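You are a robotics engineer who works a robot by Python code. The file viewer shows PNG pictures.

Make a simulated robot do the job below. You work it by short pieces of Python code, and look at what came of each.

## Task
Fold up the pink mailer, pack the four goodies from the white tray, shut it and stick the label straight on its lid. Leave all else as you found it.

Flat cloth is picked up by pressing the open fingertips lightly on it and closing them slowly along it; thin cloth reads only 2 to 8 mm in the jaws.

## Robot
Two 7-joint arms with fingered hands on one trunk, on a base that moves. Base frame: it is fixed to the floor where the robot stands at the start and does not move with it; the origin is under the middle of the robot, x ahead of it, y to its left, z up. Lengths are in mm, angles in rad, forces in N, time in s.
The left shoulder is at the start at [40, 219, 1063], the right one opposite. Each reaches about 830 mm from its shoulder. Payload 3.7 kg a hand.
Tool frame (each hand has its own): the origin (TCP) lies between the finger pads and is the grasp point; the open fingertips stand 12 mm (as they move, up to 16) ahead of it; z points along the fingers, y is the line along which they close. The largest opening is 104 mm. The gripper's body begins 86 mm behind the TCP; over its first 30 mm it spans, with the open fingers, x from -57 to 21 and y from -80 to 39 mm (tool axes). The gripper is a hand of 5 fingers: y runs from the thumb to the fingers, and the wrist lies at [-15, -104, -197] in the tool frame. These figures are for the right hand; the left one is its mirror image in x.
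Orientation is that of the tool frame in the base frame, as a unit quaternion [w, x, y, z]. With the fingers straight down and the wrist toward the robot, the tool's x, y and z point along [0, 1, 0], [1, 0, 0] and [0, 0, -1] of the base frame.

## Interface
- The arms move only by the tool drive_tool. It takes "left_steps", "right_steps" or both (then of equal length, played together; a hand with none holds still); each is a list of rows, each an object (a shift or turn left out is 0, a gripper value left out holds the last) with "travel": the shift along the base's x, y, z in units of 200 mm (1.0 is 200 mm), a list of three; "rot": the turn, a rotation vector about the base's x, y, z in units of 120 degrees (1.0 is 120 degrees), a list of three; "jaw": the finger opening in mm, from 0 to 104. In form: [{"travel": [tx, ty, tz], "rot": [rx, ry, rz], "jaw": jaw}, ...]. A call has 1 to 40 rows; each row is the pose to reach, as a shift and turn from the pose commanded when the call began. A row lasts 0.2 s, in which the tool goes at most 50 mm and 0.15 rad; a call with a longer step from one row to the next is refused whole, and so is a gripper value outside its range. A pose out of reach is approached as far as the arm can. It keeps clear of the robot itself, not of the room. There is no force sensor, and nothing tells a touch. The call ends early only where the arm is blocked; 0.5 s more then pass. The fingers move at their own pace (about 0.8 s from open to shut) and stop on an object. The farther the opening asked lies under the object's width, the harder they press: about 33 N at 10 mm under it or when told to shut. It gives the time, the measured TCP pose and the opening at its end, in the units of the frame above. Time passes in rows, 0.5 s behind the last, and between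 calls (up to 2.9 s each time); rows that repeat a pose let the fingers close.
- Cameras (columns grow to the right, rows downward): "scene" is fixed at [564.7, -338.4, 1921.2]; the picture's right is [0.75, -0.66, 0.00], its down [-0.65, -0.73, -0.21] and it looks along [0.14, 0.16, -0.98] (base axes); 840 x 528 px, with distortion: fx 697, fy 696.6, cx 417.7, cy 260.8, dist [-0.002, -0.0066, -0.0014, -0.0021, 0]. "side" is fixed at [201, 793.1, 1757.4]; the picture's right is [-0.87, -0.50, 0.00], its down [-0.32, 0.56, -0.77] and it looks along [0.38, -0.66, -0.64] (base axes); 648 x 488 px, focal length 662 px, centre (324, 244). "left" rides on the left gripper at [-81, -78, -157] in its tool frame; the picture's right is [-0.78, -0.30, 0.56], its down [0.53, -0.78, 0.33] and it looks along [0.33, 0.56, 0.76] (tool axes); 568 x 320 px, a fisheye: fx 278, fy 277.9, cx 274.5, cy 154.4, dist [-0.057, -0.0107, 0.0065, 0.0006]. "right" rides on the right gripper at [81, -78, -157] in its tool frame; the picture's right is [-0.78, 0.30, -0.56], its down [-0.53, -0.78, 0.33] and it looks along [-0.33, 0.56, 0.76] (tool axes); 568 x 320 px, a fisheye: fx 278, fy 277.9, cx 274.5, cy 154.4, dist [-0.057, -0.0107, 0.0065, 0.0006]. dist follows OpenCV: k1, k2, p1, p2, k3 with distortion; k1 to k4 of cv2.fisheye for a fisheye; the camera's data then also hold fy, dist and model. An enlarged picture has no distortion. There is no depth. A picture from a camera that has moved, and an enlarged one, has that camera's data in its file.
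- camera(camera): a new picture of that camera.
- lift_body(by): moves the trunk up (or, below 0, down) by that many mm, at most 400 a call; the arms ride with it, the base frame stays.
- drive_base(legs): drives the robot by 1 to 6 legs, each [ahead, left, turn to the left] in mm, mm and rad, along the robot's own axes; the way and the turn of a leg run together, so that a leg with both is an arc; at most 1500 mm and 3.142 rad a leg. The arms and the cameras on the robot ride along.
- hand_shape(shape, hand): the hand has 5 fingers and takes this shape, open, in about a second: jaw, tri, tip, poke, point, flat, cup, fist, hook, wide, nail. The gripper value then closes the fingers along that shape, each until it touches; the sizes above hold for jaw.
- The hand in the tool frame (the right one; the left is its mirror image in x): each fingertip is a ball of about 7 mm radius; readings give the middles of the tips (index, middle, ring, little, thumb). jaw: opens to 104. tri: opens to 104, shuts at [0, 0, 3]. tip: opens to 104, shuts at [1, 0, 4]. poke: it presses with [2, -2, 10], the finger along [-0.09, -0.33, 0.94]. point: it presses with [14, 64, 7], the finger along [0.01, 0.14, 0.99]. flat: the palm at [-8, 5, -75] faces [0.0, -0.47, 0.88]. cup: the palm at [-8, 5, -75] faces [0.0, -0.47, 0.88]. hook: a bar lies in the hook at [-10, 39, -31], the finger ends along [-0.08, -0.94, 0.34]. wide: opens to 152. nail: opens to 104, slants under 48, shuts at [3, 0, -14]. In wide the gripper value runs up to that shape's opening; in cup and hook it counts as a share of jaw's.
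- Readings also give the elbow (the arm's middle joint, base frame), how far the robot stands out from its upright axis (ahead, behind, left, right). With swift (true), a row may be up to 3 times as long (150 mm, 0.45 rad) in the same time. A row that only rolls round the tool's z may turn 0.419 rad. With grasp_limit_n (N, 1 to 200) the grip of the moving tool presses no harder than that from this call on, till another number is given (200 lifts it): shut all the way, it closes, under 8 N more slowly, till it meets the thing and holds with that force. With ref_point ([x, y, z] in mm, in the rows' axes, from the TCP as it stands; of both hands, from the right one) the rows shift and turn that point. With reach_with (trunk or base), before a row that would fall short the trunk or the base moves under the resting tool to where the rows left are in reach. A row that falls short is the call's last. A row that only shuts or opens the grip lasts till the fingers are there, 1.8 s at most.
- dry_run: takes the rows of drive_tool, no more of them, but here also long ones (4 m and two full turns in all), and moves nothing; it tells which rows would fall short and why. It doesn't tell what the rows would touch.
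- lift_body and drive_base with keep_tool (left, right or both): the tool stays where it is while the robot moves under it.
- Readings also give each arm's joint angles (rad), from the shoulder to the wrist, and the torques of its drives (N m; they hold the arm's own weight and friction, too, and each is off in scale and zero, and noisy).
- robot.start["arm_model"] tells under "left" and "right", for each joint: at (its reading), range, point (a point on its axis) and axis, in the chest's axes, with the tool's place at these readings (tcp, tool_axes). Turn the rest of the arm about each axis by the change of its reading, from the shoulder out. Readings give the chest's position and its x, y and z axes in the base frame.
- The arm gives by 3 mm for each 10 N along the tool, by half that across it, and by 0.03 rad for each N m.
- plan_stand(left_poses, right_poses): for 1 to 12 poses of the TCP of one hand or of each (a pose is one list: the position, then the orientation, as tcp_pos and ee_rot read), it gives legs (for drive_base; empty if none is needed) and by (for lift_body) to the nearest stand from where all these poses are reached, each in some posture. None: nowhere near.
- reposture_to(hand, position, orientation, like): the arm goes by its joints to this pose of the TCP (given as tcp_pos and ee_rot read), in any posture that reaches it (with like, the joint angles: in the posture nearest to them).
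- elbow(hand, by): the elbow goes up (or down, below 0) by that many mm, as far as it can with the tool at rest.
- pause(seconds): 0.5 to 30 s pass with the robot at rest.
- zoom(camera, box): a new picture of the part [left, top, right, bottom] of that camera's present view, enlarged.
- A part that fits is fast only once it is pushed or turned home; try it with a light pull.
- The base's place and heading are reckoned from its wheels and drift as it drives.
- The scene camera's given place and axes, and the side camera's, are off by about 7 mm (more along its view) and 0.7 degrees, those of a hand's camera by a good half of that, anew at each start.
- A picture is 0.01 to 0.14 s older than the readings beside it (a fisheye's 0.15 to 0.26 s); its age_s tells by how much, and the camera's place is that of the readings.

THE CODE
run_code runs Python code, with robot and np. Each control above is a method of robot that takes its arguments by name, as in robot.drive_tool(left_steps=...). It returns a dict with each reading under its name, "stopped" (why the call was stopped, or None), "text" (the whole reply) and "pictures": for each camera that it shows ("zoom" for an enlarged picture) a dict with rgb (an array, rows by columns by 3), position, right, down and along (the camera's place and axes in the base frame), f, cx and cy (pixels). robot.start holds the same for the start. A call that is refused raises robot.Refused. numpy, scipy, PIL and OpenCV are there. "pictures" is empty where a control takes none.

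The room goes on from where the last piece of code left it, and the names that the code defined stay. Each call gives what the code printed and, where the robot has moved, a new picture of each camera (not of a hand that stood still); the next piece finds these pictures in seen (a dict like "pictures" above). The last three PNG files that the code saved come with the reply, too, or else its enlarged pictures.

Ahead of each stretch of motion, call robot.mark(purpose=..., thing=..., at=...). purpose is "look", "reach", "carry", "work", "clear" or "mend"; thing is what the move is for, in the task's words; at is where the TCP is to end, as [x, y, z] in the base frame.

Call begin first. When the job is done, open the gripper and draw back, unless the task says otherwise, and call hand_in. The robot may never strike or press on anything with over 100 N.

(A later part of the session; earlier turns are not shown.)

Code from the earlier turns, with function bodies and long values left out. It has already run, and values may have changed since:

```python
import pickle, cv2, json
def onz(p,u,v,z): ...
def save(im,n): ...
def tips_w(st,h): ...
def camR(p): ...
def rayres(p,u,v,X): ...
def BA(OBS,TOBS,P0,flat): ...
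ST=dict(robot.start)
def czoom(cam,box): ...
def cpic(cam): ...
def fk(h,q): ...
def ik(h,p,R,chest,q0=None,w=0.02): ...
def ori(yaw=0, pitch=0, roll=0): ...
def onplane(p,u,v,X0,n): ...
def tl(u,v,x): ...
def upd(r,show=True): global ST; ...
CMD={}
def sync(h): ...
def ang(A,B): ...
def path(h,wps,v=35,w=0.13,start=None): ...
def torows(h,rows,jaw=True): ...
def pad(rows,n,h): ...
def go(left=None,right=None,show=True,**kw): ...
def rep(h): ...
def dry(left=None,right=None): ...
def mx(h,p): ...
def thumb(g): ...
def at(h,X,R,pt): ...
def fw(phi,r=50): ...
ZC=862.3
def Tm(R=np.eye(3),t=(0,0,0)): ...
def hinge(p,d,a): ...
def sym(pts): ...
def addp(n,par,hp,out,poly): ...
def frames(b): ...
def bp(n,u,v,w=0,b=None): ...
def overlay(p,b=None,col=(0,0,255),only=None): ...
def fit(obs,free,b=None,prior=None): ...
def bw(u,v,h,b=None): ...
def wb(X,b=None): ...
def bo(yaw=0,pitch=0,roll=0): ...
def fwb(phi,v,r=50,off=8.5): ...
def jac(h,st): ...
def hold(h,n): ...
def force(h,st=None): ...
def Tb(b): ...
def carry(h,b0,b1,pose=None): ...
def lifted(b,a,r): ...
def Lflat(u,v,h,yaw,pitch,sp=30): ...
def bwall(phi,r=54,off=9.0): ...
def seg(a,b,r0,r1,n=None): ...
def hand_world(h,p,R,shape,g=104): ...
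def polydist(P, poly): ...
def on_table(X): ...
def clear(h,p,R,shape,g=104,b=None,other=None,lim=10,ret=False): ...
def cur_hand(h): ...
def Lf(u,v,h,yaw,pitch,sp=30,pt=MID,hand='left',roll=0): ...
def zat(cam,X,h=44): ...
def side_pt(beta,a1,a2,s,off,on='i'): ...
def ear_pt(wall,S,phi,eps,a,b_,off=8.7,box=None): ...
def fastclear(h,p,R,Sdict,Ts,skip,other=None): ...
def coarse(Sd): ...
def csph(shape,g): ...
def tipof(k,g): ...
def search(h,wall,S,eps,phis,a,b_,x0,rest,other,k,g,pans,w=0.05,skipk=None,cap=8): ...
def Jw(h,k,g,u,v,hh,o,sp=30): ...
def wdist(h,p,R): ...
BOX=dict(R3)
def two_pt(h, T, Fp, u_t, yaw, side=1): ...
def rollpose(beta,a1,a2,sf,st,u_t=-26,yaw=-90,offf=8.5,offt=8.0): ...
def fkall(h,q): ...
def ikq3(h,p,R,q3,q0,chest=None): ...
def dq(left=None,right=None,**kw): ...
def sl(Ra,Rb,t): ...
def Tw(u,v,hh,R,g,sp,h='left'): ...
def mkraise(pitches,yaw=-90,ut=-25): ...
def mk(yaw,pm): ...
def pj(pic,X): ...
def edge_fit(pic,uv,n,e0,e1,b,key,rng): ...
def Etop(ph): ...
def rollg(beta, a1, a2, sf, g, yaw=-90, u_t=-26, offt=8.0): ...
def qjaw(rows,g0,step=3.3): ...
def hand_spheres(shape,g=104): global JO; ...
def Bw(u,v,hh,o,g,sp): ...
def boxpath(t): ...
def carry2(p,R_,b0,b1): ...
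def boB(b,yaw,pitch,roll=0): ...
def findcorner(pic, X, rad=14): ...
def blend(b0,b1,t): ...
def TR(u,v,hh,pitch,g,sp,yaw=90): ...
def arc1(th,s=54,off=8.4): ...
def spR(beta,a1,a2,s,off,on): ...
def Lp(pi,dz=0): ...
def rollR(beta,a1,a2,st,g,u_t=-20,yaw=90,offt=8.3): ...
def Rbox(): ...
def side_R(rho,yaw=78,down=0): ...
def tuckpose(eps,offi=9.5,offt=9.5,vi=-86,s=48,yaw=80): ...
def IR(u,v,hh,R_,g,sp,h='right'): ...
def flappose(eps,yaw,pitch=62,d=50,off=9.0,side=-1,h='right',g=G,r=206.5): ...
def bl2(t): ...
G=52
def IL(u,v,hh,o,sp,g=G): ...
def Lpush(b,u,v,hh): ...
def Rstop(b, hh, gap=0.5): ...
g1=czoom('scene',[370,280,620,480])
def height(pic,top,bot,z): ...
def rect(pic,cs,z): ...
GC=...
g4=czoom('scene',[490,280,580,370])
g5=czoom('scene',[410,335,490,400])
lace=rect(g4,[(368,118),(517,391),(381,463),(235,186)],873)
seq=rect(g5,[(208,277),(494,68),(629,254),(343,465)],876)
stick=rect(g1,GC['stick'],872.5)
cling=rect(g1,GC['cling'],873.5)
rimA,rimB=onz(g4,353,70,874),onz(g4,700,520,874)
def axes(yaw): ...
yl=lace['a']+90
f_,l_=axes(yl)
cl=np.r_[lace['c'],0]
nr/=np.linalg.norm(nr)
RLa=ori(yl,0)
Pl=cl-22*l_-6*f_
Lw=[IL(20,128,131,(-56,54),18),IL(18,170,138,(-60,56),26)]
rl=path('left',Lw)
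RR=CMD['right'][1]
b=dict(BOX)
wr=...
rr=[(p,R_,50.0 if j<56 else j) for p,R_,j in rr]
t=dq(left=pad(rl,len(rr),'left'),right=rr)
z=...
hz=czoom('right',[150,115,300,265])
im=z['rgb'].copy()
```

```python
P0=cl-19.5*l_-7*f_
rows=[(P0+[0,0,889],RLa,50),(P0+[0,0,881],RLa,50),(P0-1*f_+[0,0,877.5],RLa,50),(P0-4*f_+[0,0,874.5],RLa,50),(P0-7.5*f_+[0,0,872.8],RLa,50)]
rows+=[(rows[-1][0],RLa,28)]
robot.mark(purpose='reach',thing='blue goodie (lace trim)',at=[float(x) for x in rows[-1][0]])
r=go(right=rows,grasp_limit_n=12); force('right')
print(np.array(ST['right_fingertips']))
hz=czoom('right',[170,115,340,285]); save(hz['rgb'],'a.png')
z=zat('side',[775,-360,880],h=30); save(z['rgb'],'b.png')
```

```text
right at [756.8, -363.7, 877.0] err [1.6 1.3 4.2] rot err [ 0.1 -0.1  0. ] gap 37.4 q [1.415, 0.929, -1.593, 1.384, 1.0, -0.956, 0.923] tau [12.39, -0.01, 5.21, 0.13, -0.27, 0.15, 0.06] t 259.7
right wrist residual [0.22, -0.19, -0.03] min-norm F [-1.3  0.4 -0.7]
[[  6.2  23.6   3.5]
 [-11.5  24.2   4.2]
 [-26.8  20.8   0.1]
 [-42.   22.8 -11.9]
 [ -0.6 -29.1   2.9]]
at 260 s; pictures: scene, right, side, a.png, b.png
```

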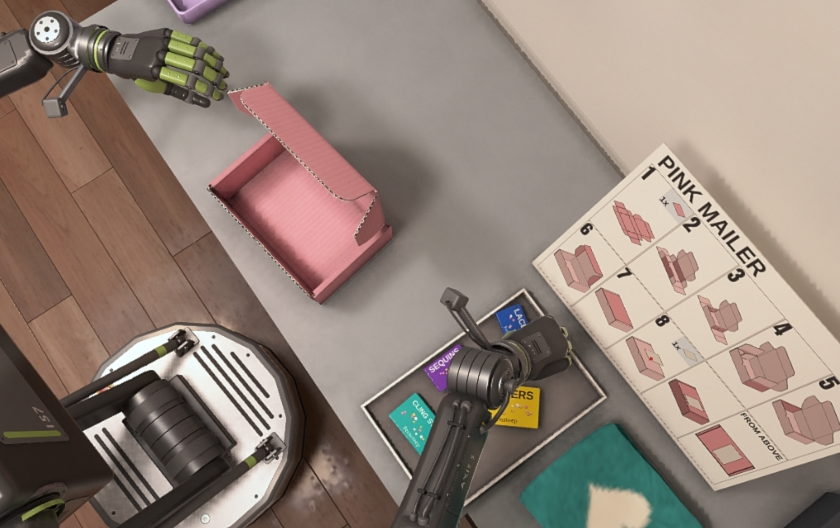

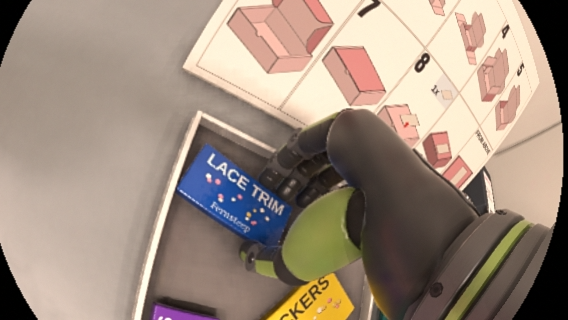

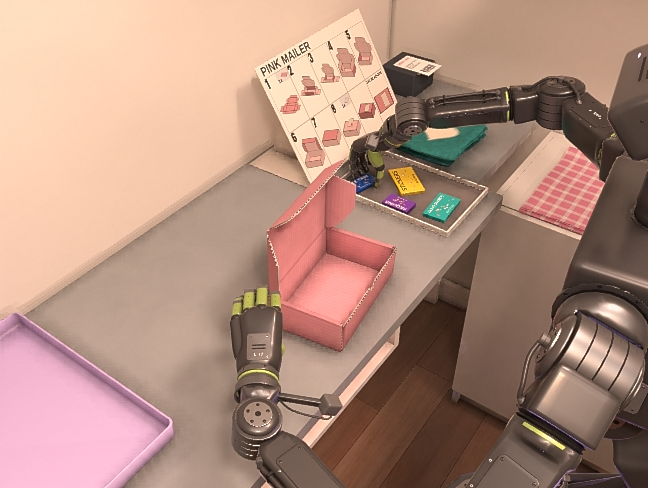

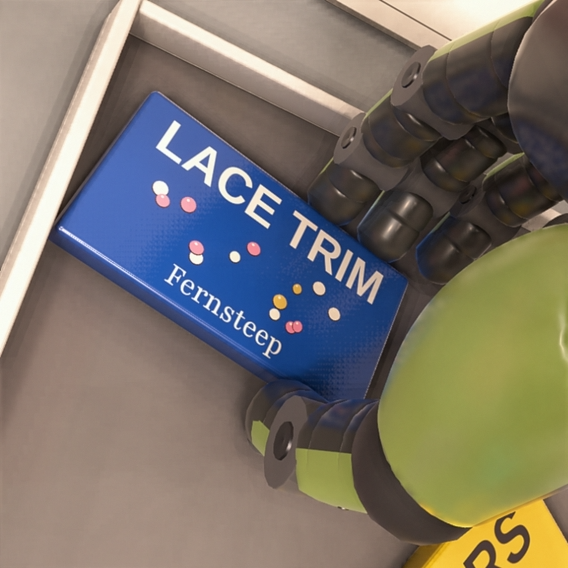

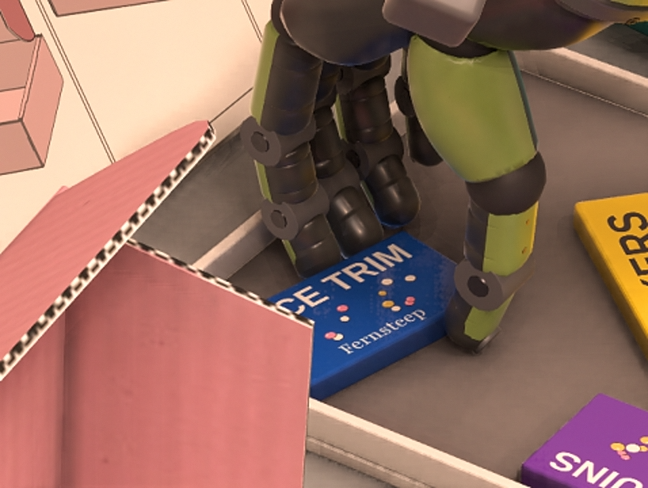

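```python
p=CMD['right'][0]
rows=[(p+d,RLa,28) for d in([0,-0.5,6],[0,-1,14],[-2,-1,26],[-8,3,42])]
robot.mark(purpose='carry',thing='blue goodie (lace trim)',at=[float(x) for x in bw(0,35,13)])
r=go(right=rows)
hz=czoom('right',[170,115,340,285]); save(hz['rgb'],'a.png')
z=zat('side',np.array(ST['right_tcp_pos']),h=30); save(z['rgb'],'b.png')
a=zat('scene',bw(30,0,100),h=120); pl=cpic('left'); save(overlay(a),'c.png')
```

```text
right at [749.1, -363.3, 914.6] err [ 1.9 -1.3 -0.2] rot err [0.1 0.1 0. ] gap 34.1 q [1.489, 0.967, -1.588, 1.457, 1.037, -1.038, 0.913] tau [16.27, 0.15, 7.9, -0.04, -0.43, 0.38, 0.08] t 260.9
at 261 s; pictures: scene, right, side, a.png, b.png, c.png
```

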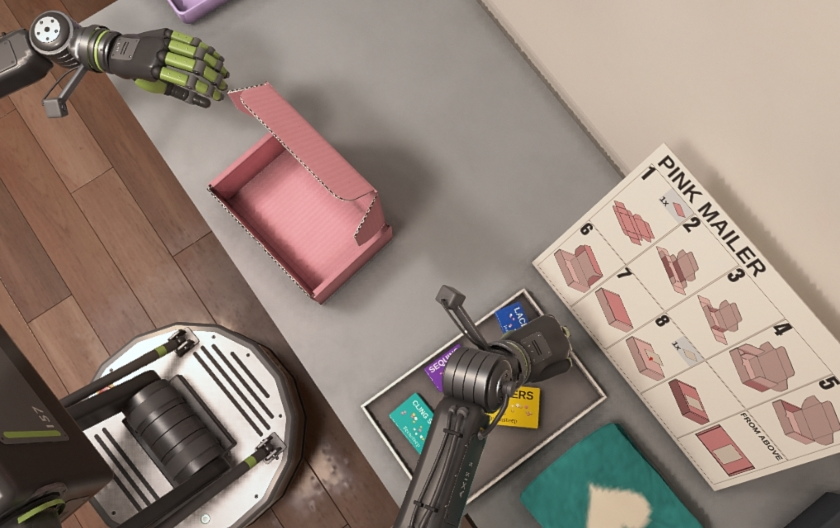

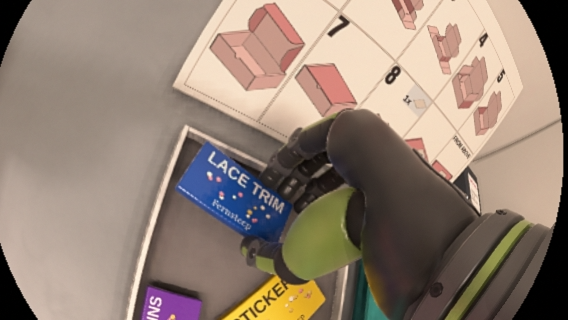

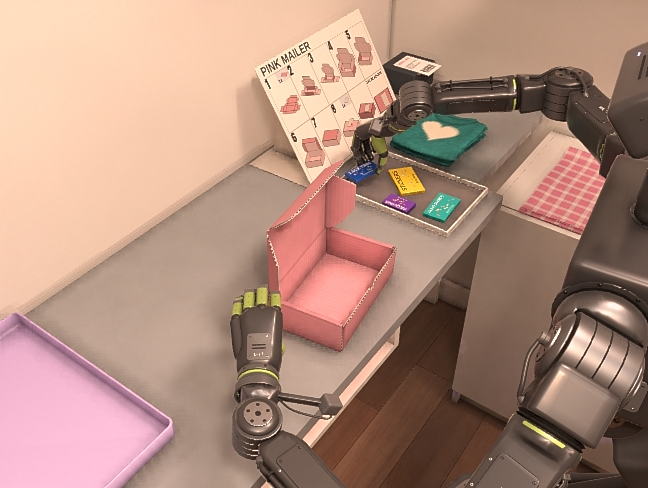

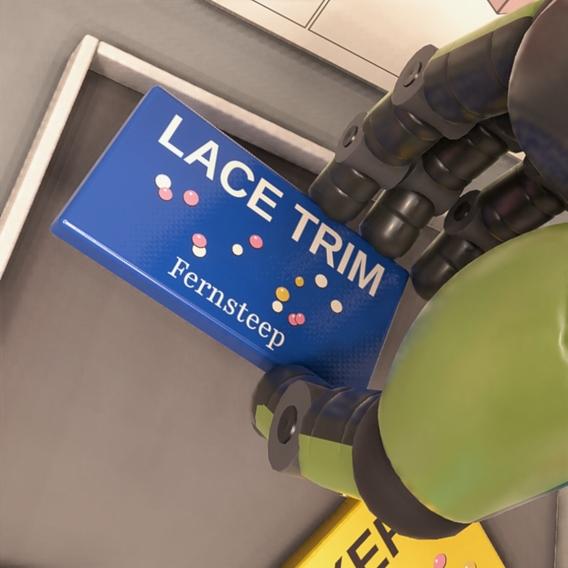

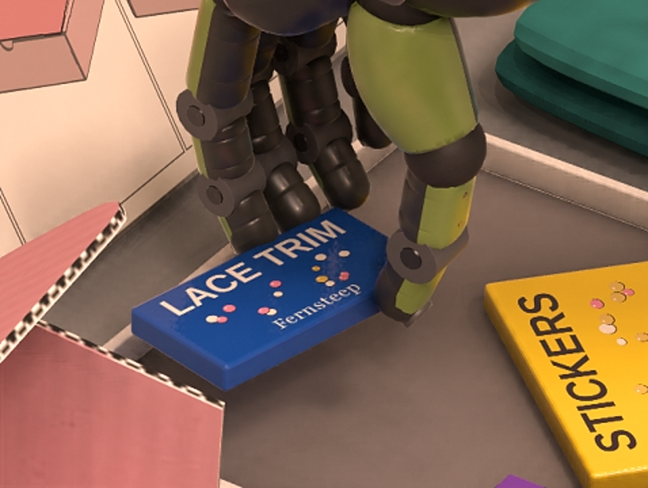

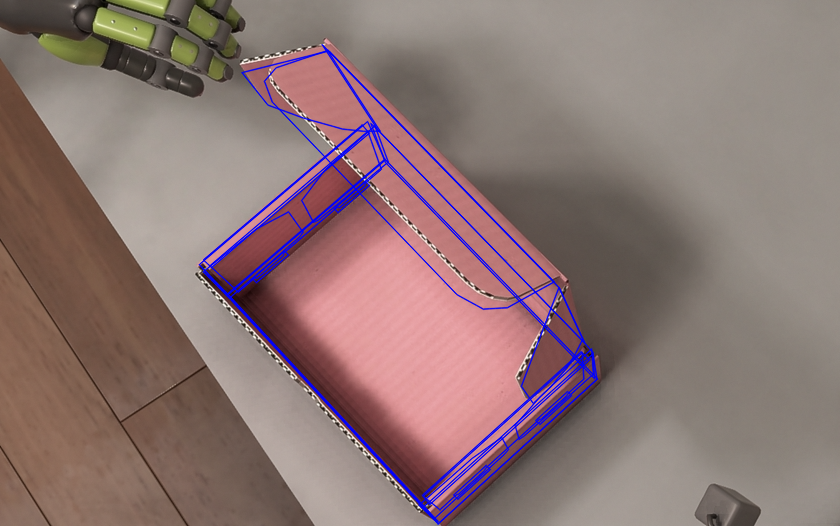

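```python
BOX.update(lid=4,dL=48,dR=72,F=86)
RB=bo(0,0)
def chk(rr,g=None,lim=8):
    for i,r in enumerate(rr):
        s=clear('right',r[0],r[1],'jaw',g or r[2],other=cur_hand('left'),lim=lim)
        if s: print(i,wb(r[0]).round(0),s)
wr=[(np.array([670,-275,948]),ori(-9,0),None,40),(bw(-60,-155,100),bo(-5,0),None,44),(bw(-48,-60,100),RB,None,42),(bw(-14,20,82),RB,None,38),(bw(-1,34,38),RB,None,30),(bw(0,35,18),RB,None,16),(bw(0,35,12),RB,None,6)]
rr=path('right',wr); chk(rr,40)
rr=rr+[(rr[-1][0],RB,54)]
t=dq(right=rr); print(len(rr),t)
if t.startswith('every'):
    robot.mark(purpose='carry',thing='blue goodie (lace trim)',at=[float(x) for x in rr[-1][0]])
    r=go(right=rr)
```

```text
14 [ 0. 35. 17.] m/base:6 i/base:6 t/base:7
15 [ 0. 35. 12.] m/base:1 i/base:1 t/base:2 m/desk:3 i/desk:4 t/desk:4 r/base:5 r/desk:7
17 every row is in reach
right at [638.0, 43.3, 875.4] err [1.1 1.1 1.1] rot err [0.  0.  0.1] gap 50.5 q [1.456, 0.202, -1.691, 1.689, 0.789, -1.405, 1.564] tau [15.16, -2.13, 6.24, 0.75, -0.33, 0.05, 0.06] t 265.6
at 266 s; pictures: scene, right, side
```

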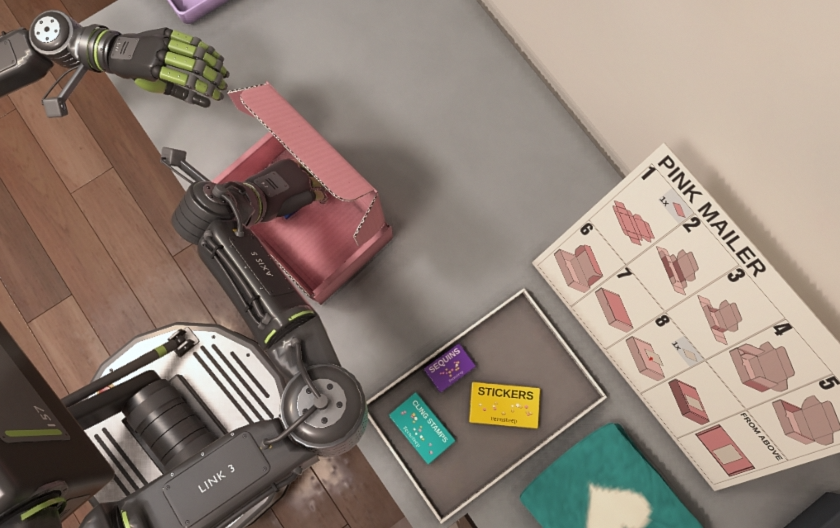

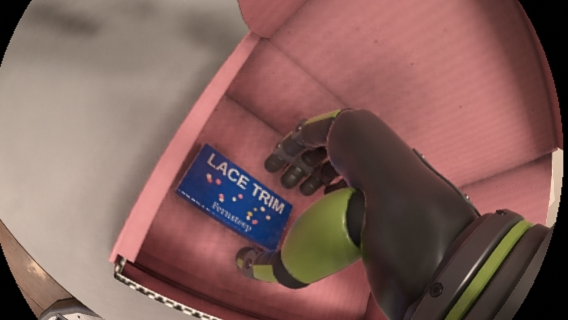

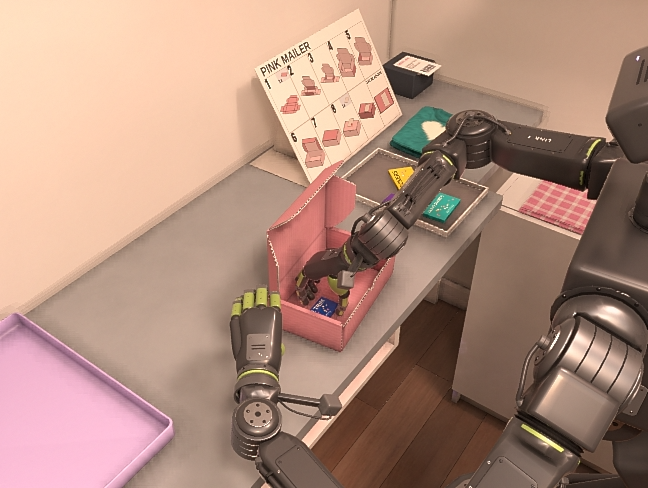

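```python
def pick_rows(c,yaw,gopen,gshut,via,pitch=0.7,z=873.0,left=6):
    f_,l_=axes(yaw); Pp=np.r_[c,0]+left*l_; Rp=ori(yaw,pitch)
    rr=qjaw(path('right',via(Pp,Rp,gopen)+[(Pp+[0,0,892],Rp,gopen,26),(Pp+[0,0,879],Rp,gopen,12),(Pp+[0,0,z],Rp,gopen,6)]),CMD['right'][2])
    rr=[(p,R_,gopen if abs(j-gopen)<3.4 else j) for p,R_,j in rr]
    rr+=[(rr[-1][0],Rp,gshut)]
    lift=[(rr[-1][0]+d,Rp,gshut) for d in([0,0,6],[0,0,14],[0,1,26],[-4,6,42])]
    return rr,lift
ys_=stick['a']+90
via=lambda Pp,Rp,g:[(bw(-1,33,34),RB,54,20),(bw(-14,16,80),RB,54,42),(bw(-50,-55,98),bo(2,0),58,44),(bw(-62,-160,96),ori(10,0),64,46),(np.array([630,-300,940]),ori(30,0),g,46),(Pp+[-8,18,912],Rp,g,42)]
rr,lift=pick_rows(stick['c'],ys_,73,46,via); chk(rr[2:])
t=dq(right=rr+lift); print(len(rr),t,[round(x[2]) for x in rr])
if t.startswith('every'):
    robot.mark(purpose='reach',thing='yellow goodie (stickers)',at=[float(x) for x in rr[-1][0]])
    r=go(right=rr,grasp_limit_n=12); print(np.array(ST['right_fingertips']))
    hz=czoom('right',[150,115,350,315]); save(hz['rgb'],'a.png')
    z=zat('side',np.array(ST['right_tcp_pos']),h=30); save(z['rgb'],'b.png')
```

```text
13 [  18. -412.   11.] m/desk:2 t/desk:3 i/desk:3 r/desk:6
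14 [  18. -412.   11.] m/desk:2 t/desk:2 i/desk:3 r/desk:6
17 every row is in reach [54, 54, 54, 54, 60, 60, 65, 65, 73, 73, 73, 73, 73, 73, 73, 73, 46]
right at [668.6, -405.5, 876.7] err [-0.6 -1.6  3.7] rot err [-0.1  0.2 -0.1] gap 55.1 q [1.381, 1.187, -1.566, 1.318, 2.025, -0.89, -0.841] tau [8.81, 0.19, 5.04, -0.07, 0.1, 0.35, 0.0] t 270.2
[[  6.   32.3   3.7]
 [-11.2  32.7   4.5]
 [-27.   31.1   1.8]
 [-41.4  31.8 -12.3]
 [  0.5 -39.2   2.6]]
at 270 s; pictures: scene, right, side, a.png, b.png
```

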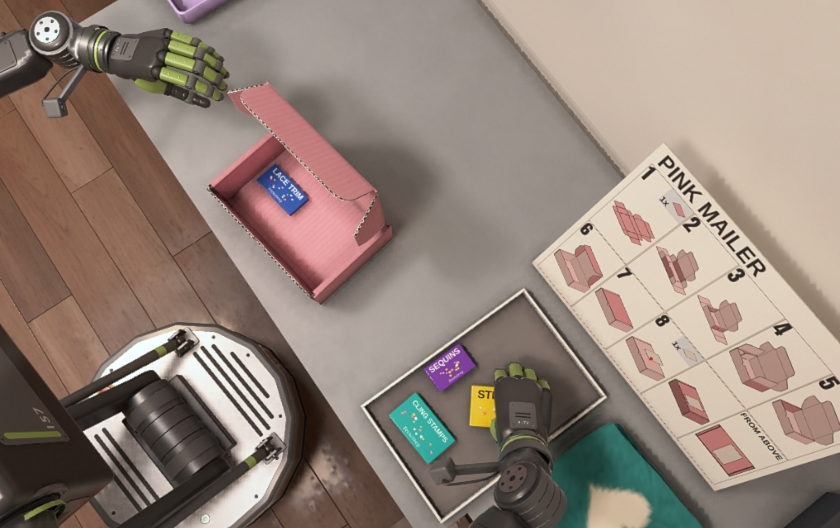

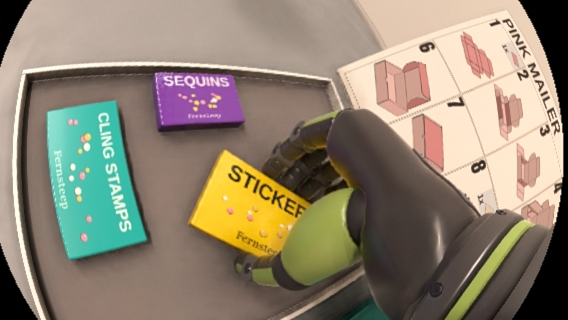

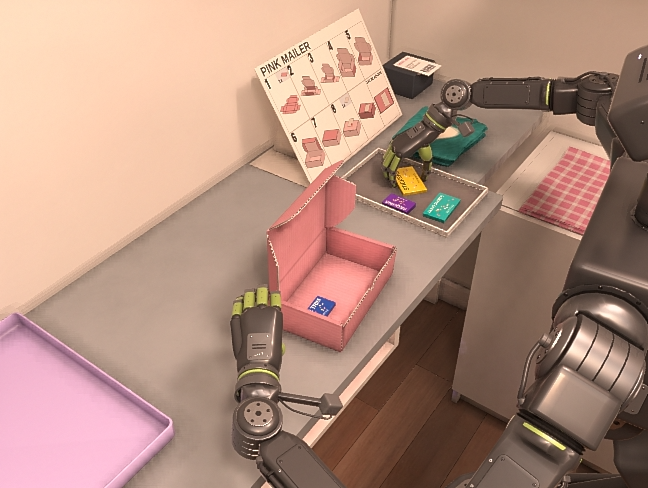

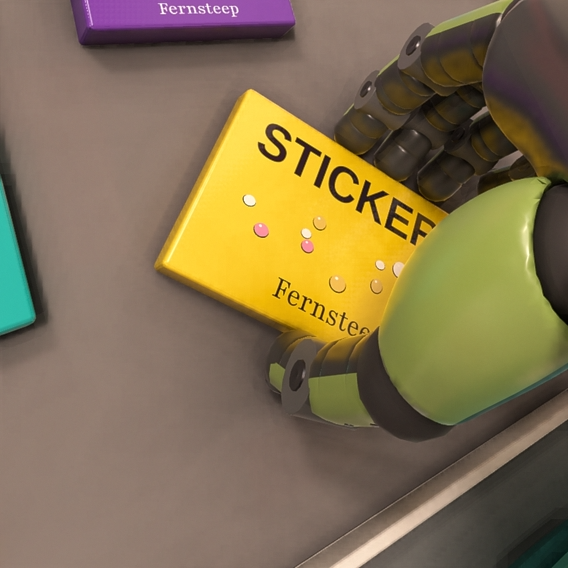

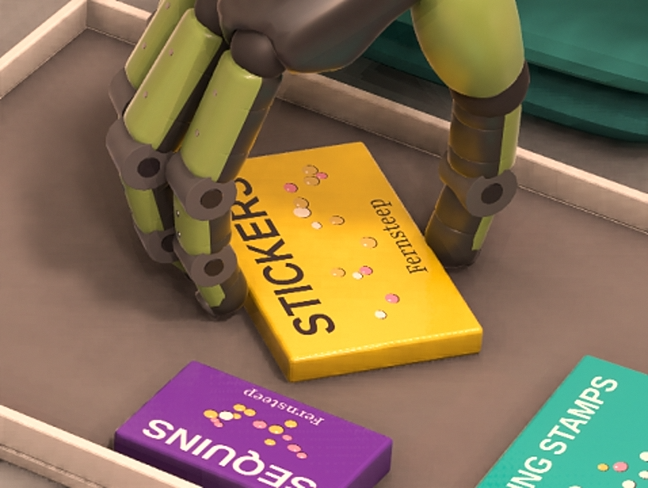

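```python
robot.mark(purpose='carry',thing='yellow goodie (stickers)',at=[float(x) for x in bw(2,-38,12)])
r=go(right=lift)
z=zat('side',np.array(ST['right_tcp_pos']),h=30); save(z['rgb'],'b.png')
hz=czoom('right',[150,115,350,315]); save(hz['rgb'],'a.png')
print(np.array(ST['right_fingertips']))
```

```text
right at [667.0, -398.2, 915.8] err [ 1.8 -0.3  0.8] rot err [-0.   0.2 -0. ] gap 51.0 q [1.449, 1.216, -1.532, 1.384, 1.974, -0.963, -0.747] tau [13.33, 1.12, 8.06, 0.37, 0.33, 0.48, 0.13] t 271.5
[[  6.2  31.    3.9]
 [-10.7  30.4   5. ]
 [-27.8  29.8   0.5]
 [-42.2  26.3 -12. ]
 [ -0.4 -36.8   2.7]]
at 272 s; pictures: scene, right, side, b.png, a.png
```

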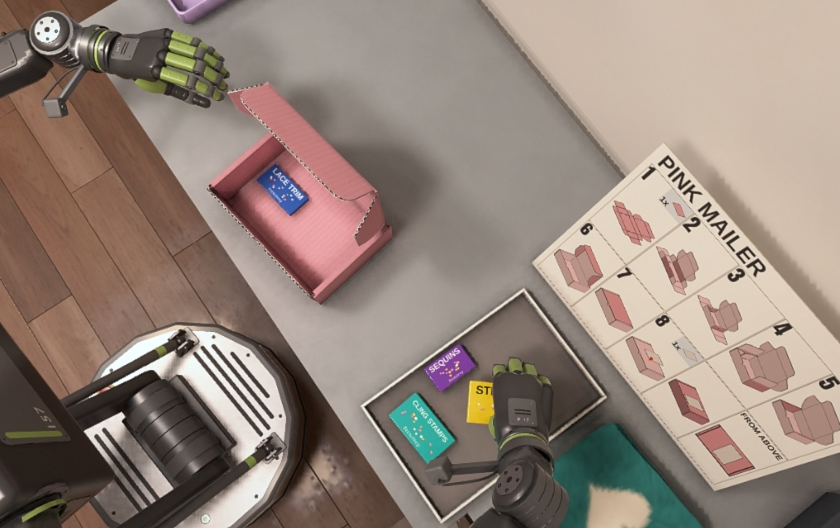

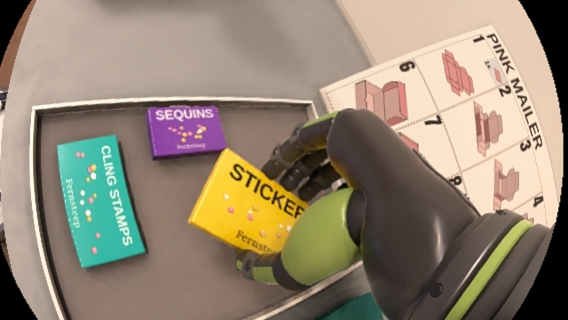

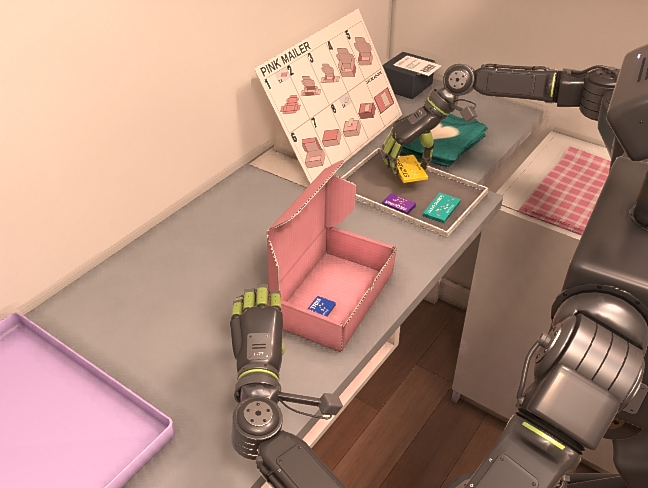

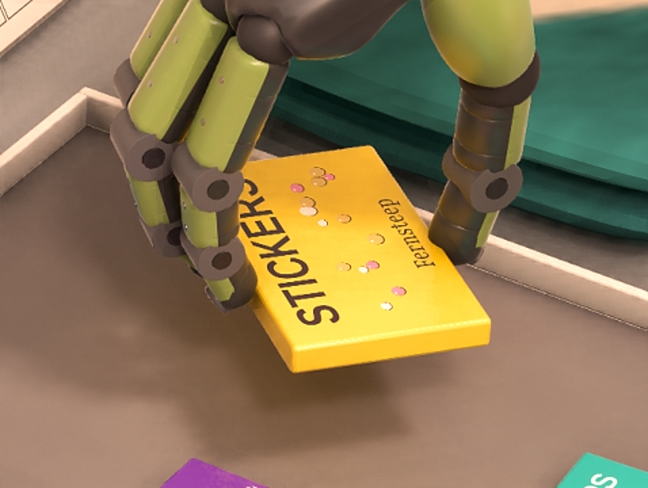

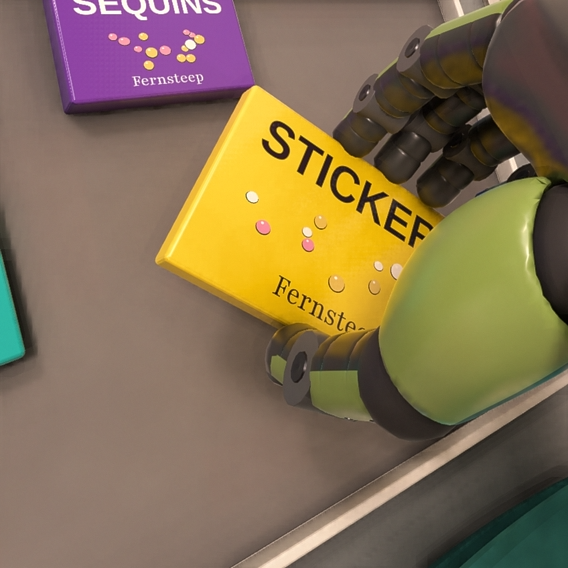

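```python
Rp=bo(0,0.7)
wr=[(np.array([628,-300,946]),ori(28,0.7),None,40),(bw(-60,-160,101),bo(8,0.7),None,44),(bw(-48,-62,101),Rp,None,42),(bw(-18,-35,86),Rp,None,36),(bw(0,-35,40),Rp,None,30),(bw(2,-36,18),Rp,None,16),(bw(2,-36,12),Rp,None,6)]
rr=path('right',wr); chk(rr,58)
for r_ in rr[6:]: print(wb(r_[0]).round(0),end=' ')
rr=rr+[(rr[-1][0],Rp,72)]
t=dq(right=rr); print(len(rr),t)
if t.startswith('every'):
    robot.mark(purpose='carry',thing='yellow goodie (stickers)',at=[float(x) for x in rr[-1][0]])
    r=go(right=rr)
```

```text
12 [  2. -36.  18.] m/base:7 t/base:7 i/base:7
13 [  2. -36.  12.] m/base:1 t/base:1 i/base:2 m/desk:4 t/desk:4 i/desk:4 r/base:5 r/desk:8
[ -58. -130.  101.] [-53. -86. 101.] [-43. -53. 100.] [-17. -35.  84.] [ -4. -35.  56.] [  1. -35.  32.] [  2. -36.  18.] [  2. -36.  12.] 15 every row is in reach
right at [640.6, -29.6, 875.2] err [-0.5 -0.9  0.9] rot err [-0.1  0.1  0.3] gap 73.5 q [1.457, 0.426, -1.707, 1.841, 0.756, -1.346, 1.52] tau [15.74, -0.65, 7.24, 1.07, -0.79, 0.12, 0.14] t 276.0
at 276 s; pictures: scene, right, side
```

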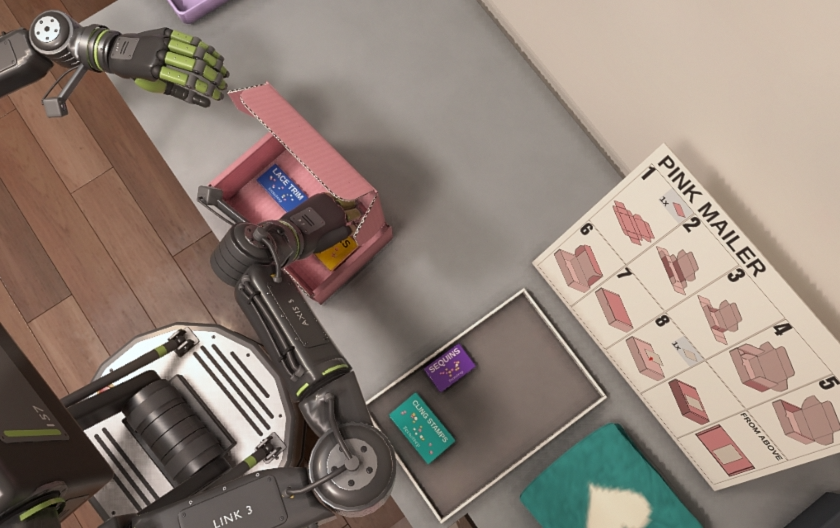

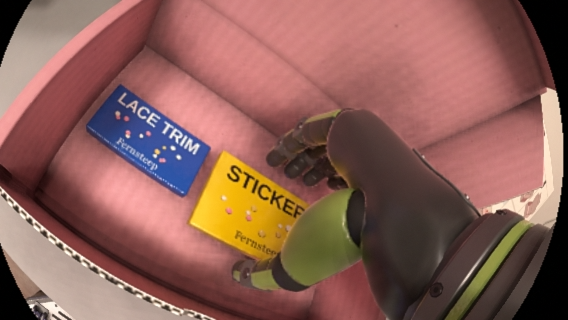

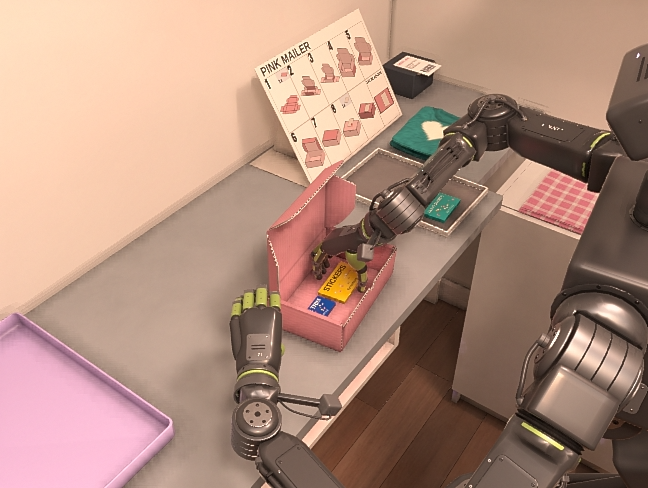

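```python
yc=cling['a']+90
via=lambda Pp,Rp,g:[(bw(1,-36,34),bo(0,0.7),72,20),(bw(-13,-38,80),bo(0,0.7),72,42),(bw(-56,-85,98),bo(0,0.7),g,44),(bw(-74,-180,96),Rp,g,46),(Pp+[0,50,930],Rp,g,46)]
rr,lift=pick_rows(cling['c']+[2,0],yc,64,39,via); chk(rr[2:])
t=dq(right=rr+lift); print(len(rr),t,[round(x[2]) for x in rr],[round(wdist('right',x[0],x[1])) for x in rr])
if t.startswith('every'):
    robot.mark(purpose='reach',thing='teal goodie (cling stamps)',at=[float(x) for x in rr[-1][0]])
    r=go(right=rr,grasp_limit_n=12); print(np.array(ST['right_fingertips']))
    hz=czoom('right',[150,115,350,315]); save(hz['rgb'],'a.png')
```

```text
10 [ -85. -351.   16.] m/desk:8
11 [ -85. -351.   11.] m/desk:2 t/desk:3 i/desk:3 r/desk:6
12 [ -85. -351.   11.] m/desk:2 t/desk:2 i/desk:3 r/desk:6
15 every row is in reach [72, 72, 72, 64, 64, 64, 64, 64, 64, 64, 64, 64, 64, 64, 39] [400, 388, 362, 323, 302, 287, 281, 283, 291, 302, 313, 319, 321, 322, 322]
right at [564.4, -345.8, 876.8] err [0.8 0.5 3.8] rot err [0.3 0.3 0.1] gap 49.0 q [1.365, 1.461, -1.656, 2.164, 0.841, -0.909, 0.993] tau [5.96, 0.31, 4.96, -0.02, -0.46, 0.28, 0.09] t 279.7
[[  6.   29.7   4. ]
 [-11.1  28.5   4.1]
 [-27.8  26.6   0.2]
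 [-43.2  28.3 -11.7]
 [ -1.6 -35.8   3.4]]
at 280 s; pictures: scene, right, side, a.png
```

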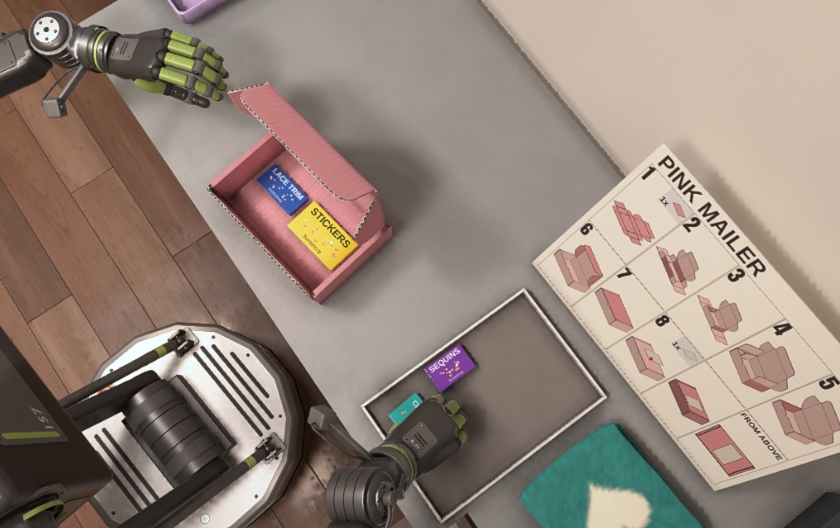

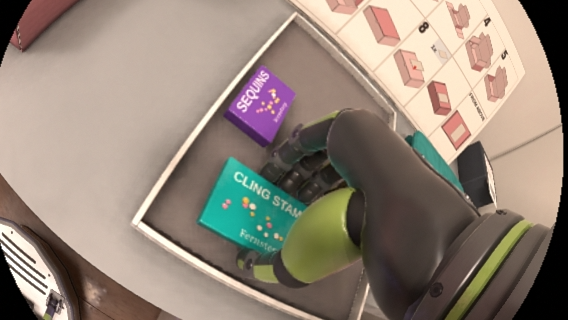

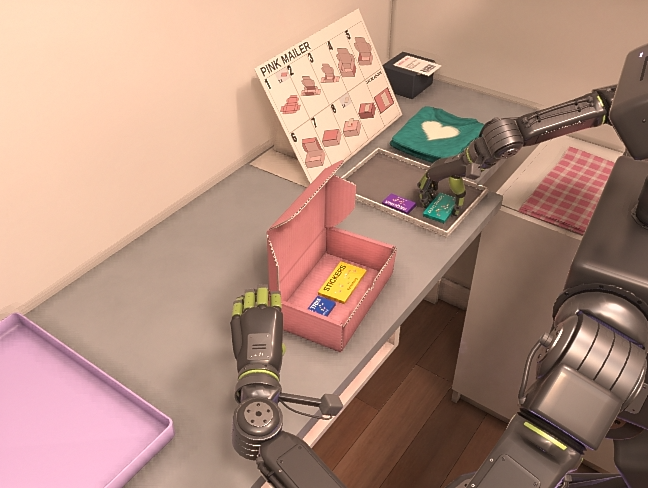

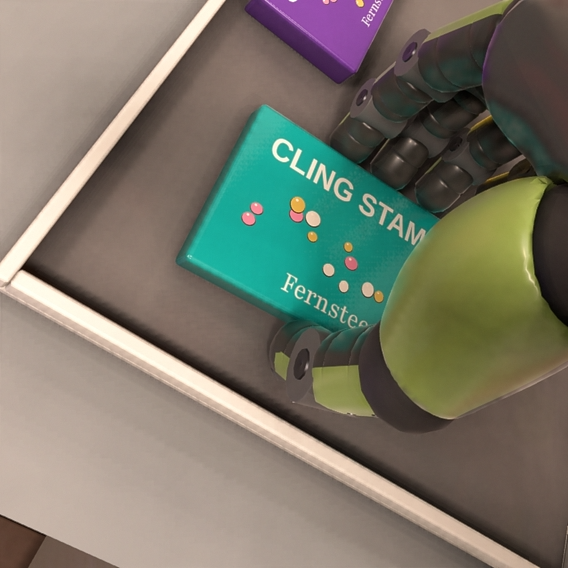

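```python
Rp=bo(0,0.7); p=CMD['right'][0]; Rc=CMD['right'][1]
wr=[(p+[0,0,14],Rc,None,8),(p+[2,14,44],Rc,None,24),(bw(-66,-210,100),Rp,None,42),(bw(-48,-66,102),Rp,None,44),(bw(-18,-37,88),Rp,None,36),(bw(0,-36,46),Rp,None,30),(bw(2,-36,26),Rp,None,16),(bw(2,-36,19.5),Rp,None,6)]
rr=path('right',wr); chk(rr[2:],51)
for r_ in rr[4:]: print(wb(r_[0]).round(0),end=' ')
rr=rr+[(rr[-1][0],Rp,66)]
t=dq(right=rr); print(len(rr),t)
if t.startswith('every'):
    robot.mark(purpose='carry',thing='teal goodie (cling stamps)',at=[float(x) for x in rr[-1][0]])
    r=go(right=rr)
    g5=czoom('scene',[410,335,490,400]); save(g5['rgb'],'a.png')
```

```text
[ -75. -277.   87.] [ -69. -231.   98.] [ -63. -187.  101.] [ -59. -140.  101.] [-54. -96. 102.] [-46. -61. 102.] [-19. -37.  89.] [ -5. -36.  63.] [  1. -36.  39.] [  2. -36.  25.] [  2. -36.  19.] 16 every row is in reach
right at [640.6, -28.4, 880.8] err [-0.5  0.3 -1. ] rot err [-0.2  0.   0.3] gap 67.1 q [1.456, 0.424, -1.695, 1.85, 0.756, -1.363, 1.522] tau [15.9, -1.58, 7.45, 0.74, -0.7, 0.02, 0.1] t 283.9
at 284 s; pictures: scene, right, side, a.png
```

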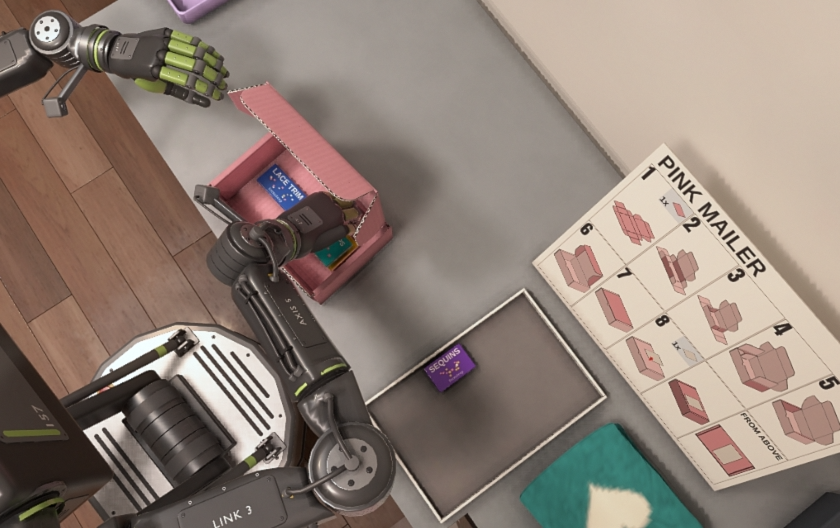

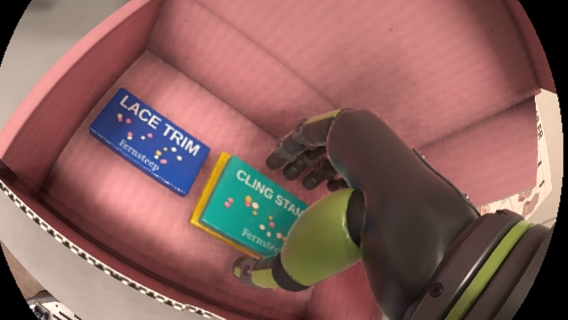

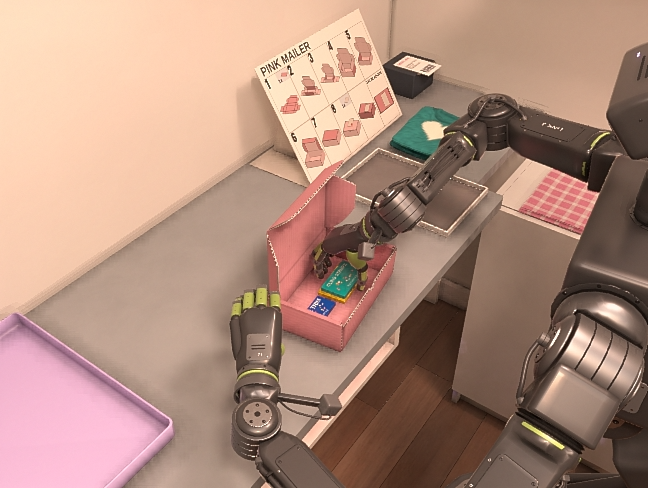

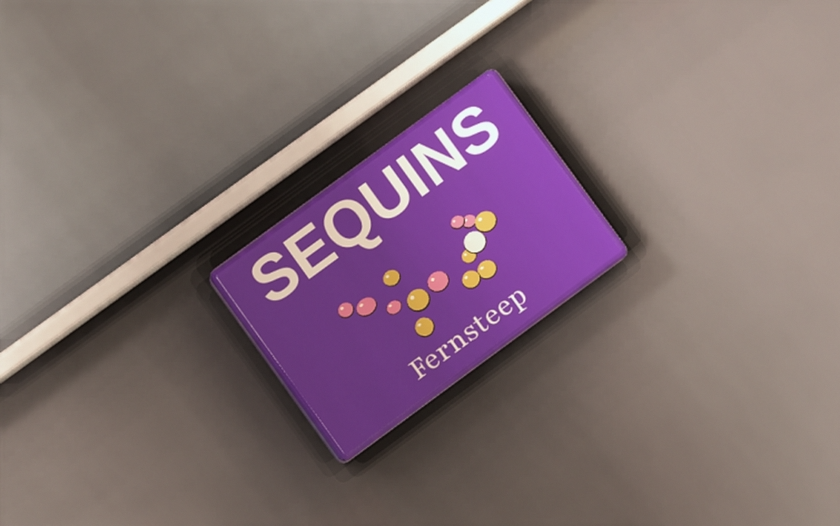

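```python
yq=seq['a']
via=lambda Pp,Rp,g:[(bw(1,-36,42),bo(0,0.7),66,20),(bw(-15,-38,84),bo(0,0.7),66,42),(bw(-58,-85,98),bo(0,0.7),70,44),(bw(-66,-175,96),Rp,g,46),(Pp+[-20,36,926],Rp,g,44)]
rr,lift=pick_rows(seq['c']+[2,0],yq,78,53,via,left=0,z=874.5); chk(rr[2:])
t=dq(right=rr+lift); print(len(rr),t,[round(x[2]) for x in rr],[round(wdist('right',x[0],x[1])) for x in rr])
if t.startswith('every'):
    robot.mark(purpose='reach',thing='purple goodie (sequins)',at=[float(x) for x in rr[-1][0]])
    r=go(right=rr,grasp_limit_n=12); print(np.array(ST['right_fingertips']))
    hz=czoom('right',[150,115,350,315]); save(hz['rgb'],'a.png')
    a=zat('scene',bw(0,0,20),h=75); save(overlay(a,only=['base']),'b.png')
```

```text
10 [   3. -323.   12.] m/desk:4 t/desk:4 i/desk:5 r/desk:8
11 [   3. -323.   12.] m/desk:4 t/desk:4 i/desk:4 r/desk:8
14 every row is in reach [66, 66, 66, 71, 74, 78, 78, 78, 78, 78, 78, 78, 78, 53] [399, 385, 353, 318, 303, 294, 304, 331, 355, 373, 385, 388, 389, 389]
right at [652.6, -316.7, 876.5] err [ 1.1 -1.5  2. ] rot err [ 0.1 -0.   0.2] gap 62.7 q [1.497, 1.162, -1.735, 1.911, 0.874, -0.979, 1.096] tau [11.74, -0.86, 6.84, 0.35, -0.47, 0.24, 0.04] t 287.6
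[[  5.8  35.9   4.2]
 [-10.6  36.    4.2]
 [-27.9  33.    0.1]
 [-42.4  34.3 -11.5]
 [  0.2 -41.6   3.2]]
at 288 s; pictures: scene, right, side, a.png, b.png
```

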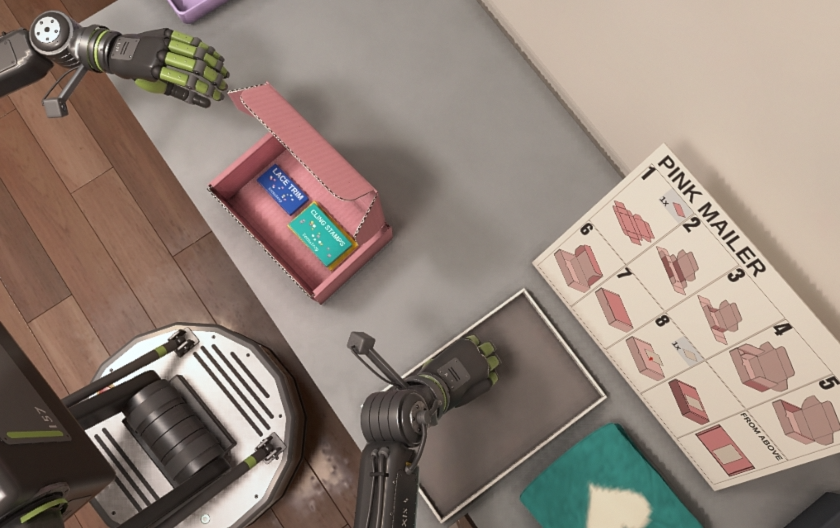

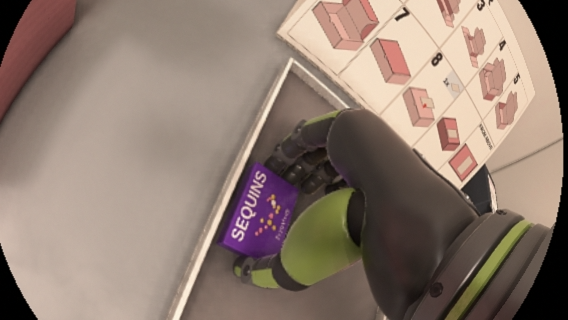

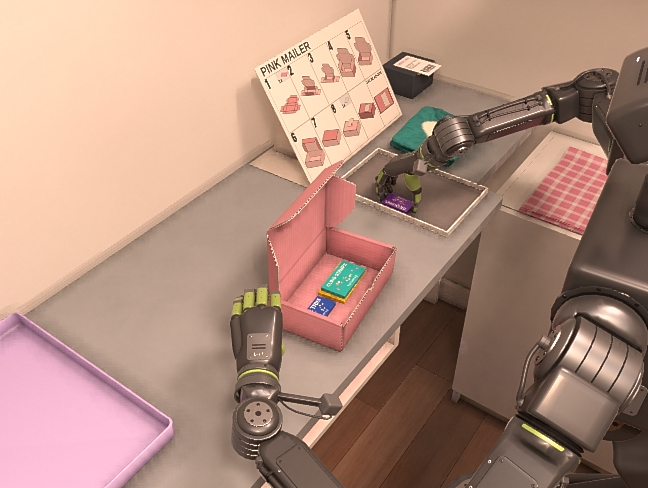

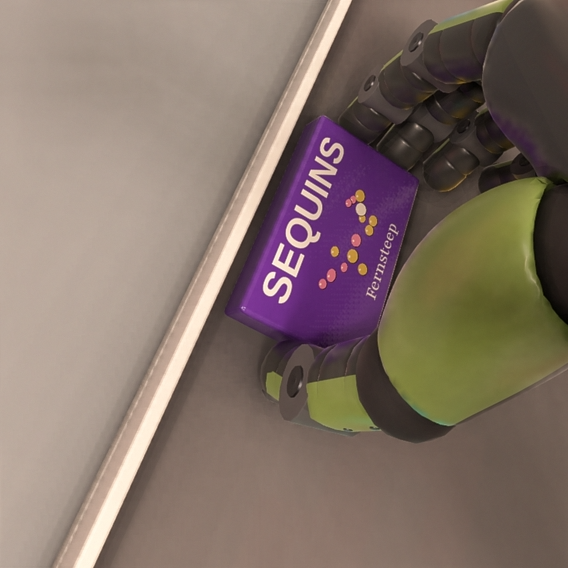

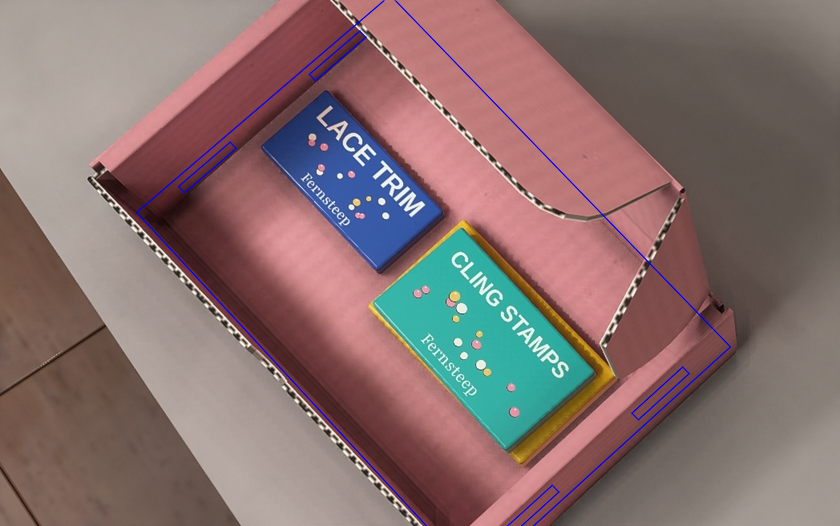

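```python
for n,pts,h_ in(('stick',[(614,373),(520,463),(468,221),(369,308)],7.5),('lace',[(327,90),(445,213),(378,271),(262,147)],9)):
    print(n,[wb(onz(a,u,v,ZC+h_)).round(1).tolist() for u,v in pts])
Rp=bo(0,0.7); p=CMD['right'][0]; Rc=CMD['right'][1]
wr=[(p+[0,-1,14],Rc,None,8),(p+[-10,10,44],Rc,None,24),(bw(-58,-185,100),Rp,None,42),(bw(-52,-60,102),Rp,None,44),(bw(-16,30,90),Rp,None,40),(bw(0,53,48),Rp,None,30),(bw(1,55,27),Rp,None,16),(bw(1,55,21),Rp,None,6)]
rr=path('right',wr); chk(rr[2:],65)
for r_ in rr[4:]: print(wb(r_[0]).round(0),end=' ')
rr=rr+[(rr[-1][0],Rp,78)]
t=dq(right=rr); print(len(rr),t)
if t.startswith('every'):
    robot.mark(purpose='carry',thing='purple goodie (sequins)',at=[float(x) for x in rr[-1][0]])
    r=go(right=rr)
```

```text
stick [[29.3, -89.8, 7.5], [-27.6, -91.5, 7.5], [29.0, 6.3, 7.5], [-29.4, 6.4, 7.5]]
lace [[23.6, 95.4, 9.0], [23.9, 15.6, 9.0], [-15.4, 15.9, 9.0], [-15.2, 95.0, 9.0]]
[ -32. -269.   82.] [ -50. -228.   94.] [ -58. -187.  100.] [ -57. -147.  101.] [ -55. -104.  102.] [-52. -64. 102.] [-43. -24. 100.] [-26.  12.  95.] [-13.  35.  86.] [-2. 50. 60.] [ 1. 54. 39.] [ 1. 55. 26.] [ 1. 55. 21.] 18 every row is in reach
right at [637.9, 61.0, 882.0] err [ 0.6 -1.2 -1.3] rot err [-0.1 -0.  -0.2] gap 79.9 q [1.504, 0.14, -1.721, 1.655, 0.822, -1.401, 1.604] tau [16.96, -0.96, 7.38, 0.44, -0.73, -0.03, 0.08] t 292.1
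at 292 s; pictures: scene, right, side
```

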